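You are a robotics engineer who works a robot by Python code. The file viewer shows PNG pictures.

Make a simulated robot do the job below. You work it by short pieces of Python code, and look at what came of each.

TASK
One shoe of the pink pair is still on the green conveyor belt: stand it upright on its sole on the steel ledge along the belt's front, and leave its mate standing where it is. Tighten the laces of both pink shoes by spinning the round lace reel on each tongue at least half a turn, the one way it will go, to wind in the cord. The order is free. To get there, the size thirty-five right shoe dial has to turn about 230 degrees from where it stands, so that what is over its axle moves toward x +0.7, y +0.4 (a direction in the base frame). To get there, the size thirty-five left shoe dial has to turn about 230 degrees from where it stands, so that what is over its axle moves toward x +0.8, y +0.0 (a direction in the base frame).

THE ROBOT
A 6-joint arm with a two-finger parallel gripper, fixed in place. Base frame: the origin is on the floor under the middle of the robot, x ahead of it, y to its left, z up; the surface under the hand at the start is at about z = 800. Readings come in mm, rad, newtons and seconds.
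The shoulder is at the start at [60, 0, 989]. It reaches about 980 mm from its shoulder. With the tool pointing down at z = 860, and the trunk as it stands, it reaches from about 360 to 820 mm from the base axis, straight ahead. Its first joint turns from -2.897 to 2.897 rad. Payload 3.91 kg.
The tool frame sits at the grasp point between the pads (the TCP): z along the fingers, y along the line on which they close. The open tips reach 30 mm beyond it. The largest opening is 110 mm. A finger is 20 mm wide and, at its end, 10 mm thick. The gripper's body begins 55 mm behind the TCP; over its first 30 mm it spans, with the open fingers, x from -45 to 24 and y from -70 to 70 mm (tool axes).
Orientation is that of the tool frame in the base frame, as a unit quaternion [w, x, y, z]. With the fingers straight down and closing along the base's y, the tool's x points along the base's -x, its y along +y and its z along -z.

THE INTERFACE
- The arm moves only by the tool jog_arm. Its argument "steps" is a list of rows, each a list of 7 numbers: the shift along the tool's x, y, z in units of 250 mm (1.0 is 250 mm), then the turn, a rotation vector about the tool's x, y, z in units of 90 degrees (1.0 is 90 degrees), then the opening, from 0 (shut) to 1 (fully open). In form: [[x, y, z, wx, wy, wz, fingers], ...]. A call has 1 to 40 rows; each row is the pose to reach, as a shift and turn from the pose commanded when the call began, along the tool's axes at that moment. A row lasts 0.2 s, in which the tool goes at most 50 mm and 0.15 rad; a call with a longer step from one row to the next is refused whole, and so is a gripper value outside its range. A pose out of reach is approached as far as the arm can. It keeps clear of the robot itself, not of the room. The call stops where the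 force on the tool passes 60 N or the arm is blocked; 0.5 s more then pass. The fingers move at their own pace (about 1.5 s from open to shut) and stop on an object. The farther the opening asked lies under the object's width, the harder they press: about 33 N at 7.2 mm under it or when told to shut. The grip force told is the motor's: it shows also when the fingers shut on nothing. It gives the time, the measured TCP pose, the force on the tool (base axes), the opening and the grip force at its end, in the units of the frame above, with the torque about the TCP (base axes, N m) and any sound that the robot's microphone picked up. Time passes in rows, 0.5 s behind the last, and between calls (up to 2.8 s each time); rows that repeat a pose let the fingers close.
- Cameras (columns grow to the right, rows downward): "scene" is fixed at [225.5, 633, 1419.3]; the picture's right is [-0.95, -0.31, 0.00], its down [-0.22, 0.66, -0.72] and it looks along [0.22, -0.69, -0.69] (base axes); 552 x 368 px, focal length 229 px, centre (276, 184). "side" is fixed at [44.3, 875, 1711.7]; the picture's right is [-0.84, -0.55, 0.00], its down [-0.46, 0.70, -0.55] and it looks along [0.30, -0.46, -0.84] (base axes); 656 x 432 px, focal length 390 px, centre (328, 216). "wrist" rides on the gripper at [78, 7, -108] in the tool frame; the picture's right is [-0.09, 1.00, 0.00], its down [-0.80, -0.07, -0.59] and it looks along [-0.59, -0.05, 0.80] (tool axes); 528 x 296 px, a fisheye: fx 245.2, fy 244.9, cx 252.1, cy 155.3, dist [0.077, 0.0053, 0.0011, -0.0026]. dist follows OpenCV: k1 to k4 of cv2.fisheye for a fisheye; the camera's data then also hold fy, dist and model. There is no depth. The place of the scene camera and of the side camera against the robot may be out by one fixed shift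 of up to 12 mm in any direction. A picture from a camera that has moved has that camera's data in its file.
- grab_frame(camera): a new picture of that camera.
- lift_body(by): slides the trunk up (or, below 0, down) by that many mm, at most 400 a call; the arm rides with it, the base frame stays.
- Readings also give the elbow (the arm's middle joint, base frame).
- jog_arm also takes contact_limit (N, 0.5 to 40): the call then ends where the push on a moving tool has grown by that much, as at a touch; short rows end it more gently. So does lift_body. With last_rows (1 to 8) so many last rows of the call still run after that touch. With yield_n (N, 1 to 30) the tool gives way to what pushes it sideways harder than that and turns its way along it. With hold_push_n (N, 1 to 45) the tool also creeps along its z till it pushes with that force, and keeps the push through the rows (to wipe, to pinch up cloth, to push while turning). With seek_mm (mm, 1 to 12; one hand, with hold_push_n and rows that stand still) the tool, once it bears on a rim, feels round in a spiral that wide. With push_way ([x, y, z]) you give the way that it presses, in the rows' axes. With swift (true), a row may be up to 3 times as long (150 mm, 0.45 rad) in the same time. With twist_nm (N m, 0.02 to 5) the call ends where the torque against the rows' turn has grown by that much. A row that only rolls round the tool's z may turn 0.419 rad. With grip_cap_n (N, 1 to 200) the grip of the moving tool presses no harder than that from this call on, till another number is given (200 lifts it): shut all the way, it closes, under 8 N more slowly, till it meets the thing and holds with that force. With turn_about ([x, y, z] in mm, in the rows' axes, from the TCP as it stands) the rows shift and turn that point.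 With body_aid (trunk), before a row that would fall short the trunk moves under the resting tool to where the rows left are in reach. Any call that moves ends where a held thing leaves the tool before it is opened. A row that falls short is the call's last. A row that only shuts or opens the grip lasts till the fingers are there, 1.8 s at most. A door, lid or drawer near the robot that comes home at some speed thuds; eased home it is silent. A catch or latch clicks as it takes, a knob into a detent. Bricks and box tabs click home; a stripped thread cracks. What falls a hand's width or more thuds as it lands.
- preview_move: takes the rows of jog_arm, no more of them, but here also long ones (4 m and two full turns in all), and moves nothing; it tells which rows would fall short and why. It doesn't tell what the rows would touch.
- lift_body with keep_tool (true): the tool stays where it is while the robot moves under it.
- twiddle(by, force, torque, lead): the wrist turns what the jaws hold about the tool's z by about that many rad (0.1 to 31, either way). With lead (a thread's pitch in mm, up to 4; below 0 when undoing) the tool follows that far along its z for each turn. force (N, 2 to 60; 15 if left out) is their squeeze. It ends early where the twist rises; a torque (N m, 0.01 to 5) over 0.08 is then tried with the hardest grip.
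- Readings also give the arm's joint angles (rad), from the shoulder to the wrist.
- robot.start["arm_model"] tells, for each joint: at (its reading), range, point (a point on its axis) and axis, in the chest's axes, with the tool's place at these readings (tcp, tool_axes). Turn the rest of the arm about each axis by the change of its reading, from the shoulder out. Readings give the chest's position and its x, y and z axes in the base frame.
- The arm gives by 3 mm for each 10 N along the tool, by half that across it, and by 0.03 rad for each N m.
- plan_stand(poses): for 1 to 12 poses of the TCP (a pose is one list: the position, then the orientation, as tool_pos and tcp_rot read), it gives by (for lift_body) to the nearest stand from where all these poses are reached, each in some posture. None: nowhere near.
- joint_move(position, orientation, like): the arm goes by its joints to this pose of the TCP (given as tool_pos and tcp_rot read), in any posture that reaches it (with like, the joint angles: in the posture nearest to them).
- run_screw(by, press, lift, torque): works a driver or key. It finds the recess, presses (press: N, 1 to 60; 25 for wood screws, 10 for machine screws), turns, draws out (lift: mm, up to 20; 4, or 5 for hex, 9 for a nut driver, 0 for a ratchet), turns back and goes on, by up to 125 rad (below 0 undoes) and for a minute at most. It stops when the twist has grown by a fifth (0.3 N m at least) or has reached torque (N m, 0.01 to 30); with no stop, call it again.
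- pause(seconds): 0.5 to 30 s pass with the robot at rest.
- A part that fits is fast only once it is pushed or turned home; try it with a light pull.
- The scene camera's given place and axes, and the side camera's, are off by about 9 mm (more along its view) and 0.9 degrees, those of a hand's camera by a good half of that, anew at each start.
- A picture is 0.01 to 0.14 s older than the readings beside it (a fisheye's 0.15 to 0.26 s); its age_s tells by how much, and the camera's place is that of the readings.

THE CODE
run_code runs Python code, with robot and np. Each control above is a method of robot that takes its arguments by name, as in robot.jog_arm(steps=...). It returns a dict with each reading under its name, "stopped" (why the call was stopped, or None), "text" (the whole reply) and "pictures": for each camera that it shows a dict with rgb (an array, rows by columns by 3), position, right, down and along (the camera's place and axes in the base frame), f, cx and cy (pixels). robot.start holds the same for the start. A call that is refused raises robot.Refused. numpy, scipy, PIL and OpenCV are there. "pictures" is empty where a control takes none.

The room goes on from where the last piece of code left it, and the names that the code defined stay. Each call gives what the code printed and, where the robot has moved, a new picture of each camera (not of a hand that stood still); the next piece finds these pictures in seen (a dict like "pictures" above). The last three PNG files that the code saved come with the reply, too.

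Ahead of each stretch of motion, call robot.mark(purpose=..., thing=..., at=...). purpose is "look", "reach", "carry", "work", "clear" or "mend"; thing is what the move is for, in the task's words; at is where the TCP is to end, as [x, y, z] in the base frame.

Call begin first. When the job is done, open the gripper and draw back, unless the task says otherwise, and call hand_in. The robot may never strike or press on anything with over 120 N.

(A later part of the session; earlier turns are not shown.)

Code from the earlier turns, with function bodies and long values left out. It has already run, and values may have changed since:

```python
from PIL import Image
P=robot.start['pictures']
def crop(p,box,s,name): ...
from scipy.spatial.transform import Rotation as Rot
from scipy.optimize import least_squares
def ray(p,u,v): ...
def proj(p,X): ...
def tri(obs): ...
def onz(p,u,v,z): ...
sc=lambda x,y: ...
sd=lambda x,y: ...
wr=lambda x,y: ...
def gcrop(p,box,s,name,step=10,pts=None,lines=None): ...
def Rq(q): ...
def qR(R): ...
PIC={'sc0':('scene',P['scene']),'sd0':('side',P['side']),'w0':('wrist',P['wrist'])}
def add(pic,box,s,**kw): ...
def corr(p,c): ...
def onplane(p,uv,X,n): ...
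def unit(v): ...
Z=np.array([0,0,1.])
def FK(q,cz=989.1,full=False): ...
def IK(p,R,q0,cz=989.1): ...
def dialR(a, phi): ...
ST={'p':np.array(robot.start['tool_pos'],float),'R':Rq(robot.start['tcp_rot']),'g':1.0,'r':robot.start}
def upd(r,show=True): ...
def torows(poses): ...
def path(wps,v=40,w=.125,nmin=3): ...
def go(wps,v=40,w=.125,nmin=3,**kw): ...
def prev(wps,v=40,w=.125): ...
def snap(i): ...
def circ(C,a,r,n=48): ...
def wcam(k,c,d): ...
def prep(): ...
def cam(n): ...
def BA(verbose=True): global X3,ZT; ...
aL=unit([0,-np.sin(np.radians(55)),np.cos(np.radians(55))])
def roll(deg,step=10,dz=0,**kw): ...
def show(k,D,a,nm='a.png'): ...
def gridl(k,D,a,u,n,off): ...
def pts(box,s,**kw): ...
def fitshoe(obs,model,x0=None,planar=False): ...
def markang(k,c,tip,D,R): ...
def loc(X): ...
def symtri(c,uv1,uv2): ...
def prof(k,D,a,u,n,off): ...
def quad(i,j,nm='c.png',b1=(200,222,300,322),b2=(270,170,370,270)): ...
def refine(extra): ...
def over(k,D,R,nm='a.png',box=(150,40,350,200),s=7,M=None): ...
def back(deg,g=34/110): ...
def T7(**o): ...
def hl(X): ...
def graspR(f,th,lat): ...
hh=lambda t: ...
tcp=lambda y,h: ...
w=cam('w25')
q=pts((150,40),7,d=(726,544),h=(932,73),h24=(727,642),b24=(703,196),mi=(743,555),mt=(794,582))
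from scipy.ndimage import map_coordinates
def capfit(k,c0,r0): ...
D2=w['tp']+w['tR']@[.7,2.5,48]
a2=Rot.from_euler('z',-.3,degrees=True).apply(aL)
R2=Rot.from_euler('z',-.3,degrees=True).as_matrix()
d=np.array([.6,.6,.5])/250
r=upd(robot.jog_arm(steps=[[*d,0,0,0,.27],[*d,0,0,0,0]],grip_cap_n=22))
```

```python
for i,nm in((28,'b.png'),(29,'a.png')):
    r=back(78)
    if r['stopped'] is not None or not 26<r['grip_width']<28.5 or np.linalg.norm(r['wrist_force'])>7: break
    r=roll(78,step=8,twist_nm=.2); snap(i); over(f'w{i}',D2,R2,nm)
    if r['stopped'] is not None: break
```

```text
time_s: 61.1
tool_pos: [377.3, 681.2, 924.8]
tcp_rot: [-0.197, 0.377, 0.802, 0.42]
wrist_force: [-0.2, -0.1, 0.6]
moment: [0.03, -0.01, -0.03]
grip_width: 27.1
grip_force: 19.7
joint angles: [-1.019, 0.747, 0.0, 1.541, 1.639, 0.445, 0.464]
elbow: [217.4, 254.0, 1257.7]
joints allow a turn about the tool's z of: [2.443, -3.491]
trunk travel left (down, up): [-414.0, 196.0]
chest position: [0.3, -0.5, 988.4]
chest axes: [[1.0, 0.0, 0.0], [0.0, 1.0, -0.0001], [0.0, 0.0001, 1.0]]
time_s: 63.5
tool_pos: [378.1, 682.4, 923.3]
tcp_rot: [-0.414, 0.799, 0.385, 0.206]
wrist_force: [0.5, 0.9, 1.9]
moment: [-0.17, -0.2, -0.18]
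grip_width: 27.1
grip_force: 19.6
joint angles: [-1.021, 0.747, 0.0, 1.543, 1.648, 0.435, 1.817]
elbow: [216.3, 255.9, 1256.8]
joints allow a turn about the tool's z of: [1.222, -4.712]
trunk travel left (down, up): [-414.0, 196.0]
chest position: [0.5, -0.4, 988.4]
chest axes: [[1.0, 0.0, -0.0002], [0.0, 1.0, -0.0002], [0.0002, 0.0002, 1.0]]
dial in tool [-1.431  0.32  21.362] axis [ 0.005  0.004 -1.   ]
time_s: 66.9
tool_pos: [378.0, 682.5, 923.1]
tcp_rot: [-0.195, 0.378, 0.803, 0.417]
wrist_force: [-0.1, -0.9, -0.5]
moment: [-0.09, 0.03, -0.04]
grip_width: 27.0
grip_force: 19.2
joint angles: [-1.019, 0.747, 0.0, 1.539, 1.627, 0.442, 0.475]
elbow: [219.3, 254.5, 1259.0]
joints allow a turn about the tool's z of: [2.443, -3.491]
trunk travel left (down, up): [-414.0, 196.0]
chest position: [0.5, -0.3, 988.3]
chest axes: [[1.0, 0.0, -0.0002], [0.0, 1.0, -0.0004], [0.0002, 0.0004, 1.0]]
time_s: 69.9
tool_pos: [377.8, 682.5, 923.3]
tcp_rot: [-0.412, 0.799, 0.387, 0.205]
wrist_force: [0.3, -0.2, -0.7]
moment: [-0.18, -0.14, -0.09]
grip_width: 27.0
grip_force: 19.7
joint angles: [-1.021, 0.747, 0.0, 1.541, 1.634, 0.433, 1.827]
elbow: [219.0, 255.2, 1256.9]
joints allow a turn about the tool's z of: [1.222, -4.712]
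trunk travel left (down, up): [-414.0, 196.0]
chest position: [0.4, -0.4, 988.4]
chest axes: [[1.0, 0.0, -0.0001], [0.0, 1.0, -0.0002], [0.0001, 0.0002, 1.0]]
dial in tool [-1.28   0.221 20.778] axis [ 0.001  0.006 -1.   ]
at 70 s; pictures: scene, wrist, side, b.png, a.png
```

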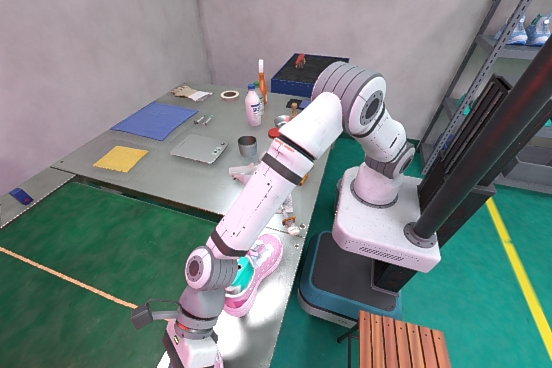

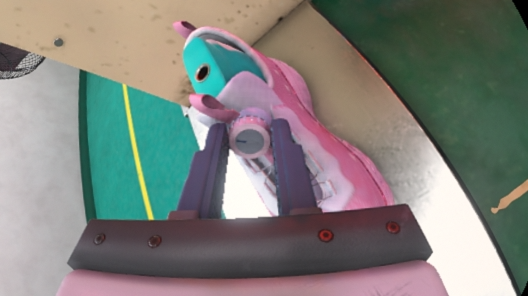

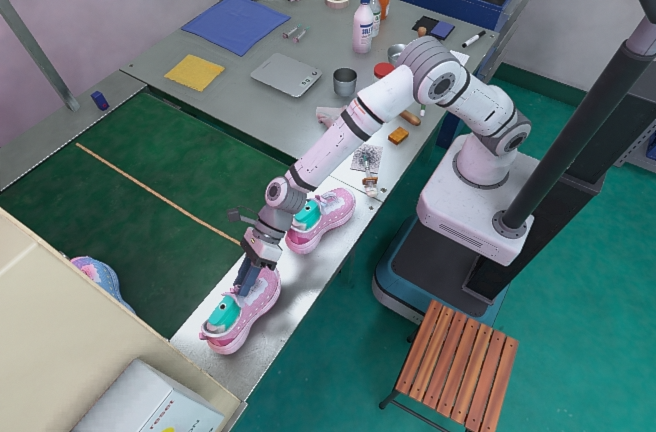

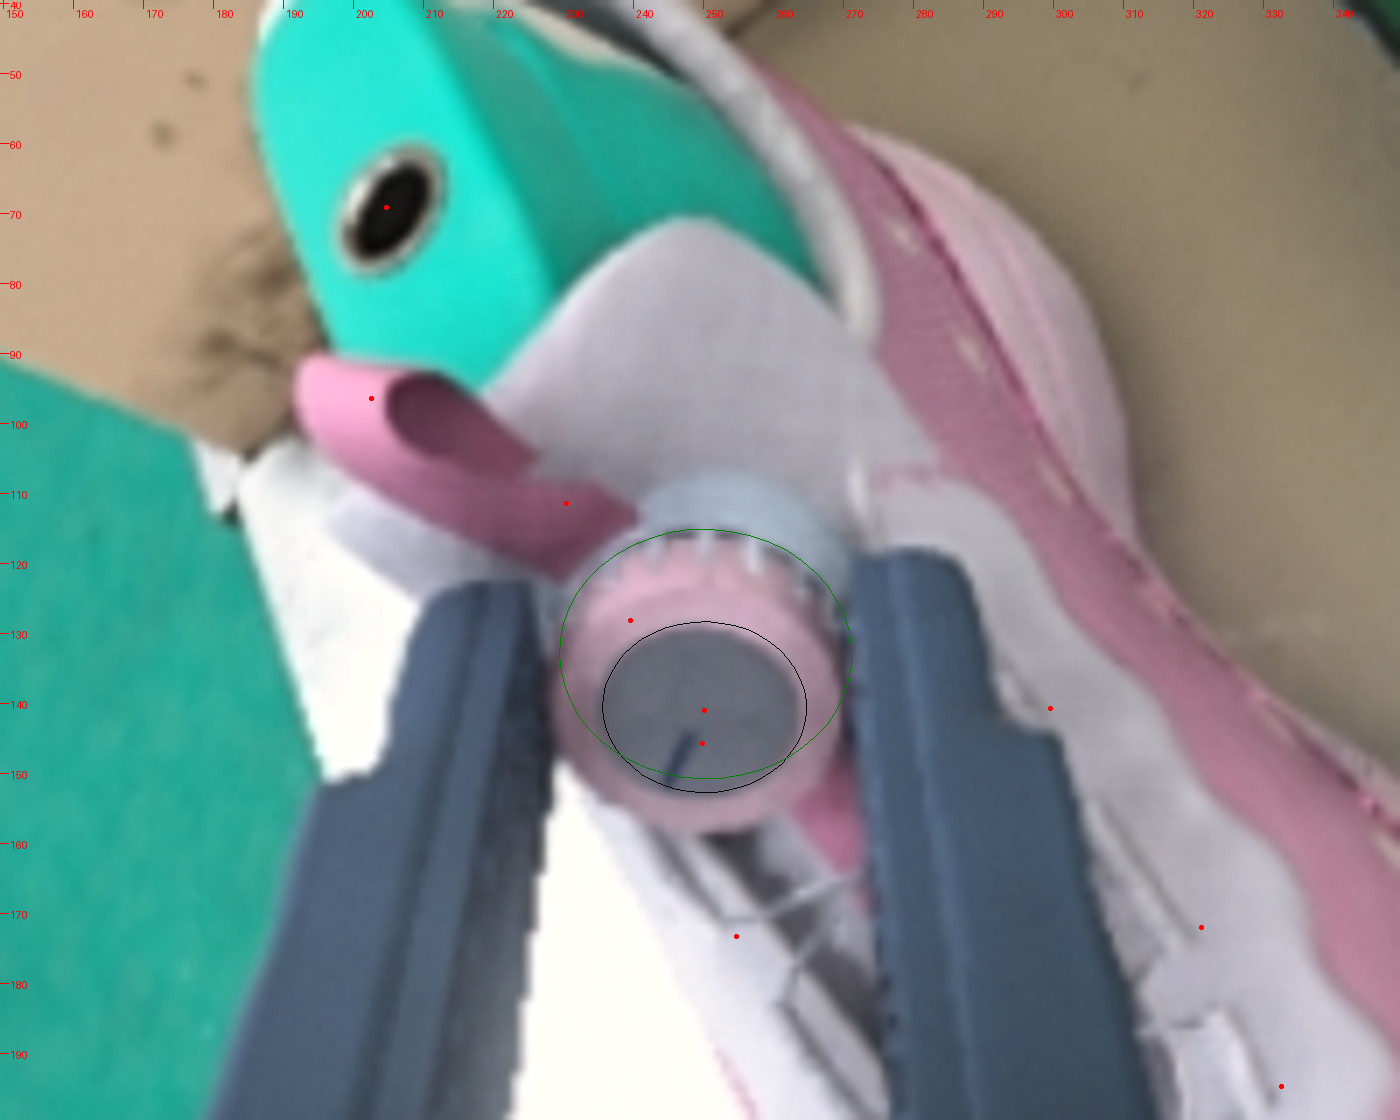

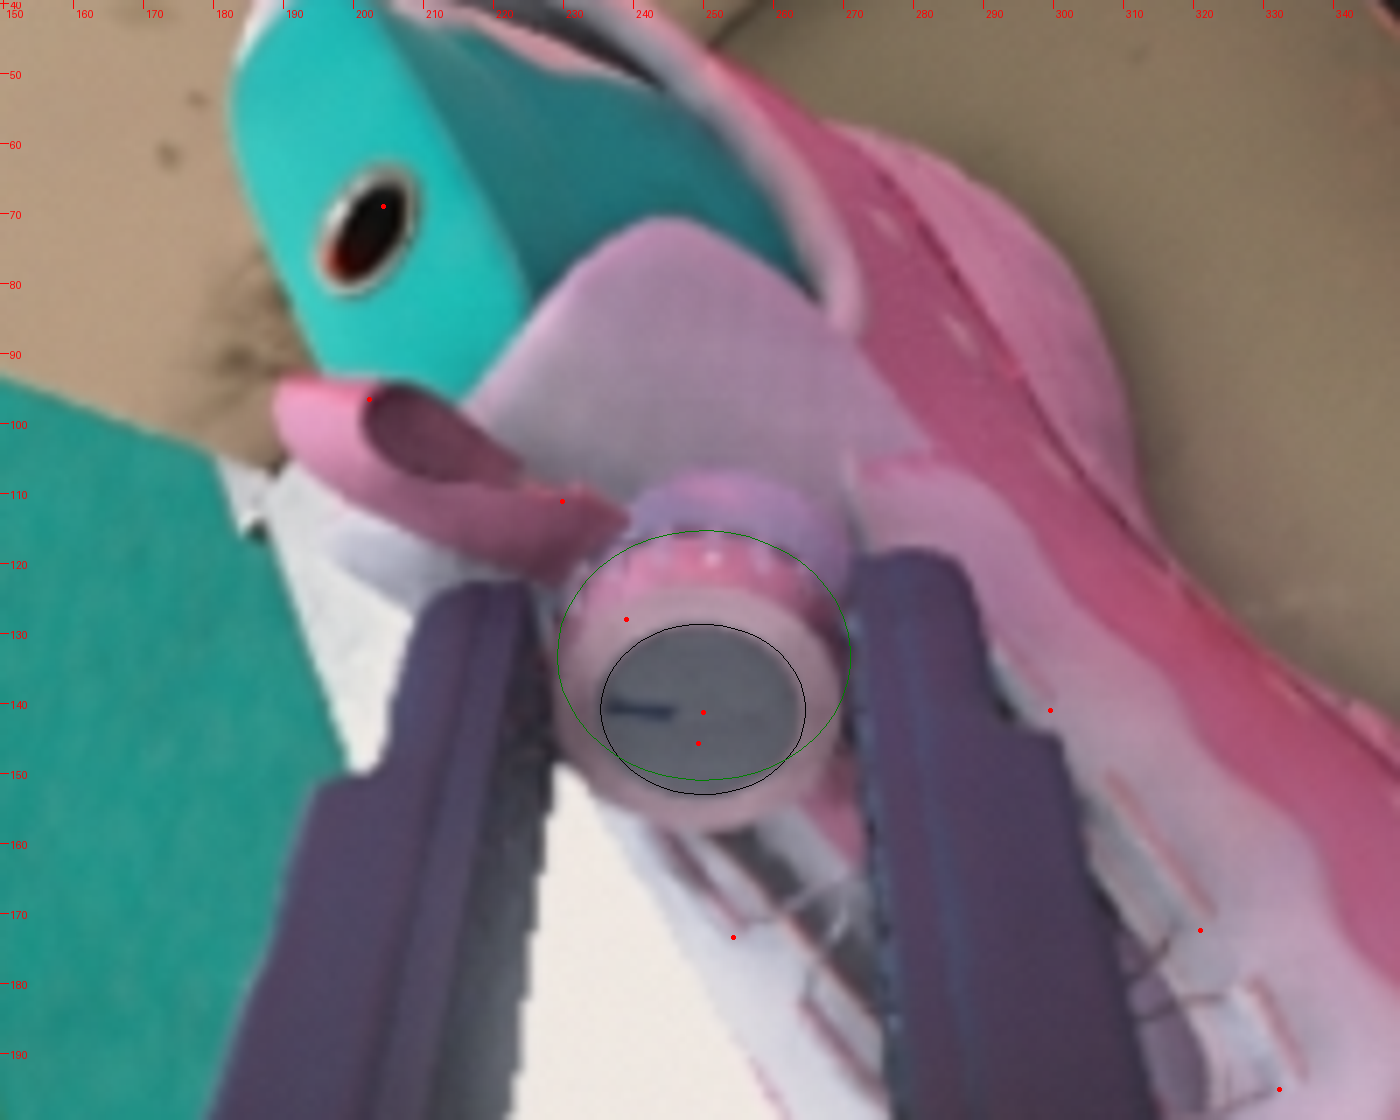

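```python
m=pts((150,40),7,t=(607,707),i=(675,713));print('mark29',markang('w29',m['i'],m['t'],D2,R2))
end=ST['p']+a2*85+Z*100
robot.mark(purpose='clear',thing='lace reel of the pink shoe from the belt',at=end.tolist())
ST['g']=34/110
ps=[(ST['p'],ST['R'],34/110)]+path([(ST['p']+a2*24,ST['R'],34/110),(ST['p']+a2*45+Z*30,ST['R'],50/110),(end,ST['R'],1.0)],v=24)
upd(robot.jog_arm(steps=np.round(np.array(torows(ps)),6).tolist(),grip_cap_n=200));ST['g']=1; snap(30)
gcrop(PIC['w30'][1],(100,40,420,230),4.5,'a.png')
gcrop(PIC['sd30'][1],(150,150,400,410),5,'b.png')
A=Image.new('RGB',(1312,432));A.paste(Image.fromarray(P['side']['rgb']),(0,0));A.paste(Image.fromarray(PIC['sd30'][1]['rgb']),(656,0));A.save('c.png')
```

```text
mark29 319.10432200901016
time_s: 72.8
tool_pos: [379.0, 610.6, 1072.8]
tcp_rot: [-0.415, 0.798, 0.387, 0.204]
wrist_force: [0.8, -0.1, -0.5]
moment: [-0.01, 0.0, 0.02]
grip_width: 110.1
grip_force: 0.0
joint angles: [-0.949, 0.433, 0.0, 1.642, 1.213, 0.531, 2.257]
elbow: [179.2, 163.7, 1336.5]
joints allow a turn about the tool's z of: [0.698, -5.236]
trunk travel left (down, up): [-414.0, 196.0]
chest position: [0.5, -0.4, 988.4]
chest axes: [[1.0, 0.0, -0.0002], [0.0, 1.0, -0.0002], [0.0002, 0.0002, 1.0]]
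at 73 s; pictures: scene, wrist, side, a.png, b.png, c.png
```

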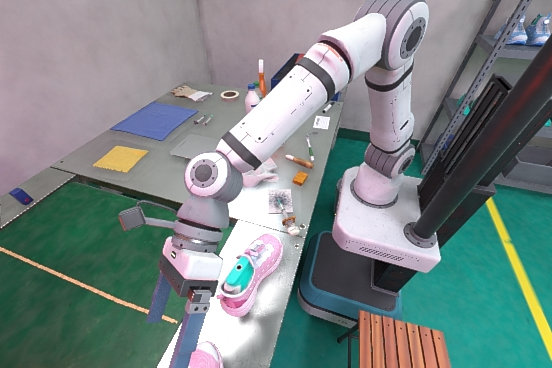

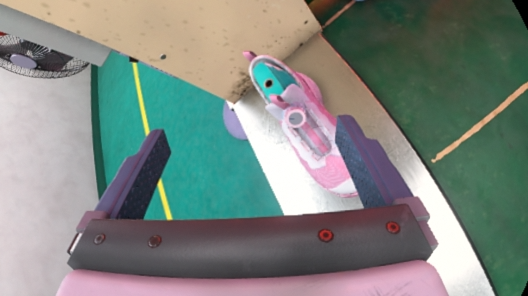

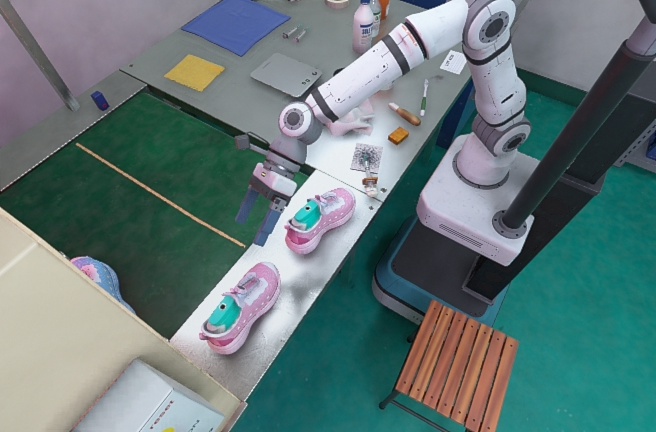

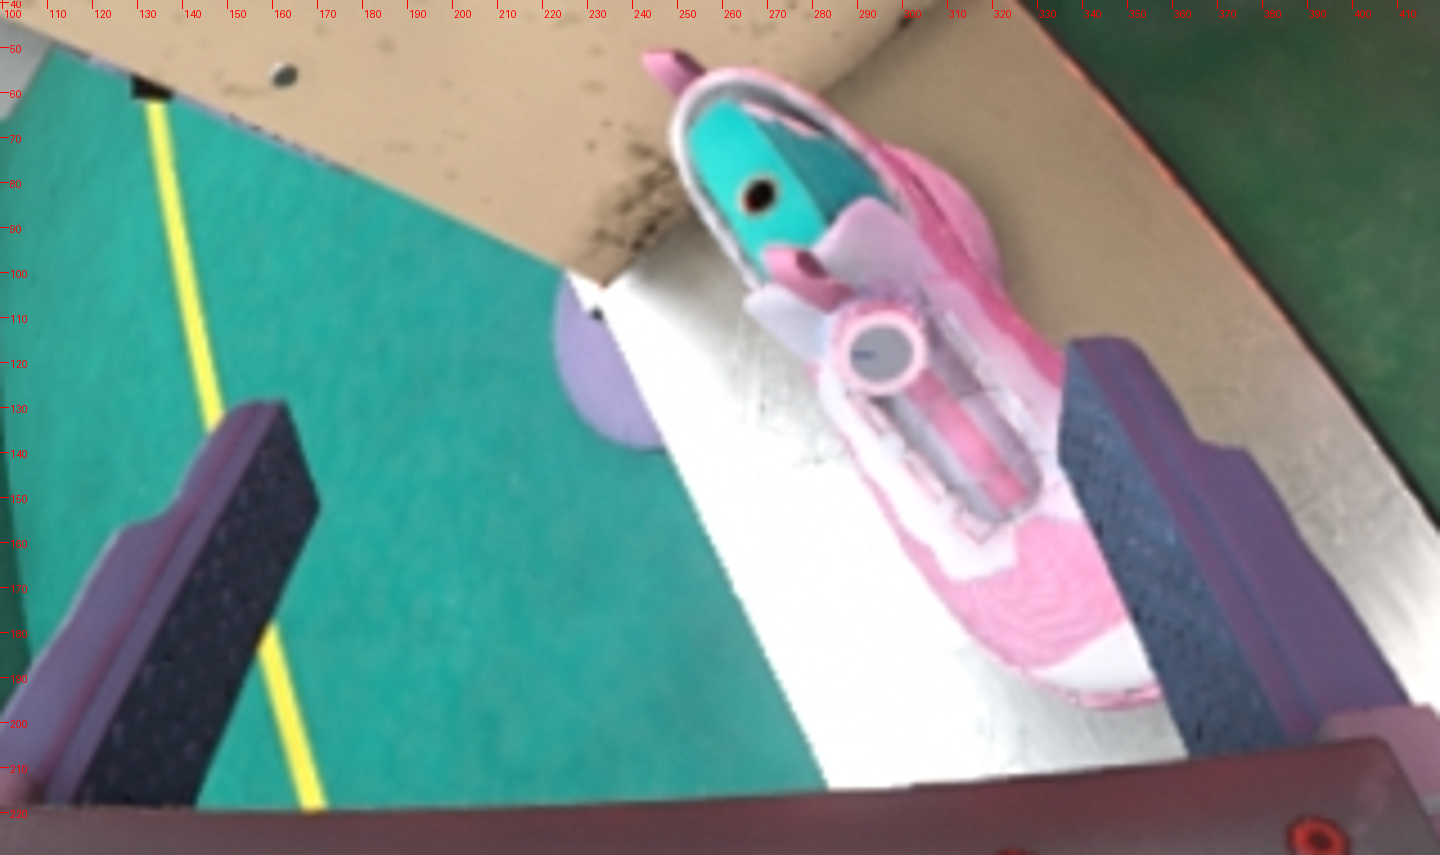

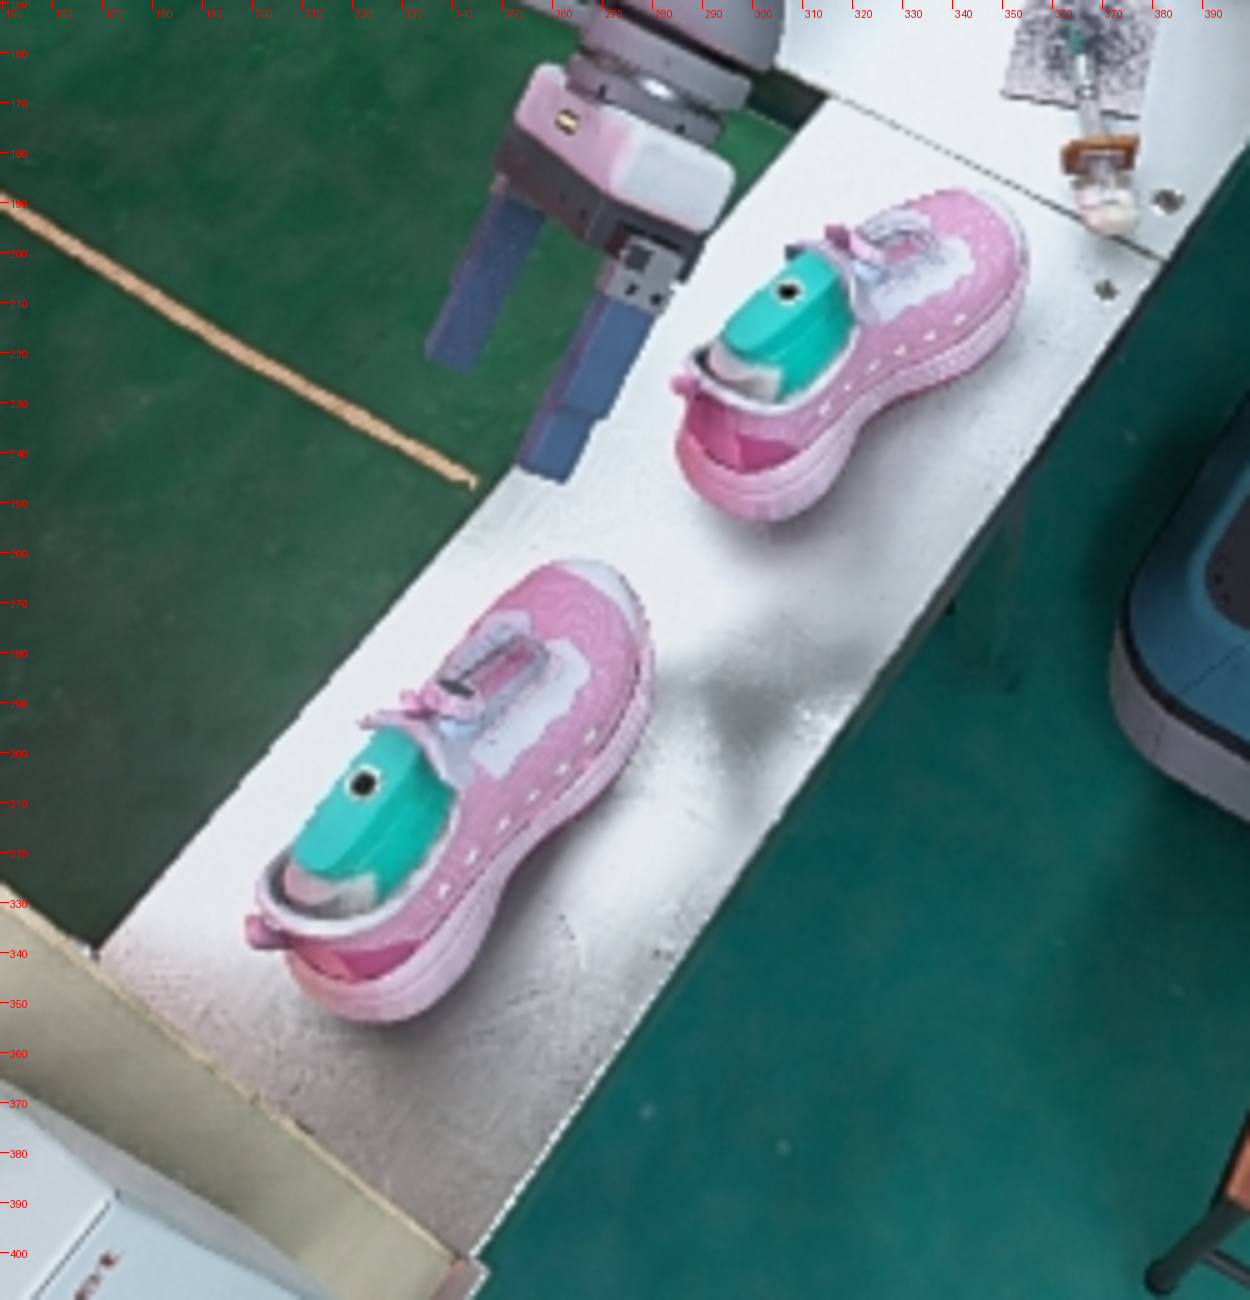

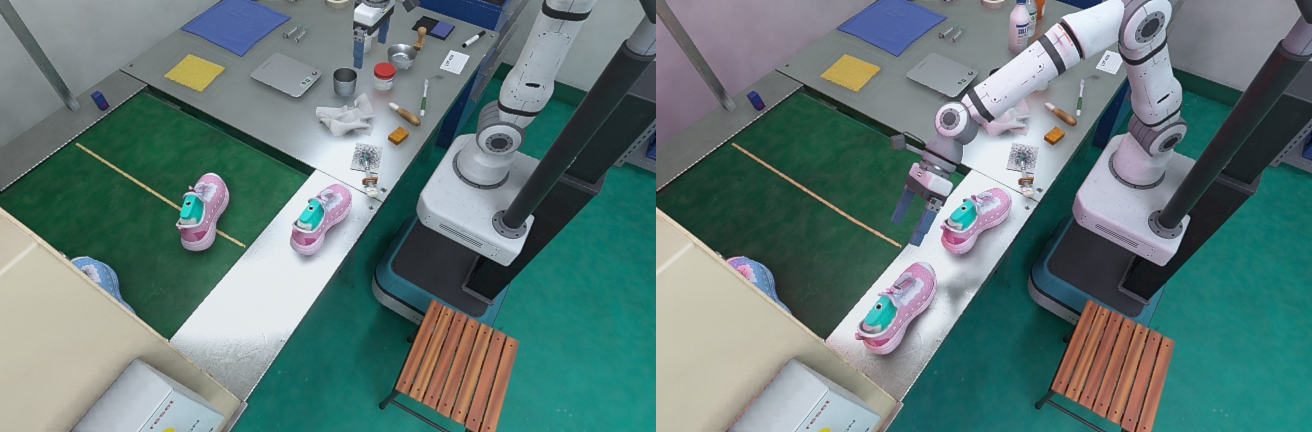

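Request:
hand_in()

```text
Handed in.
```

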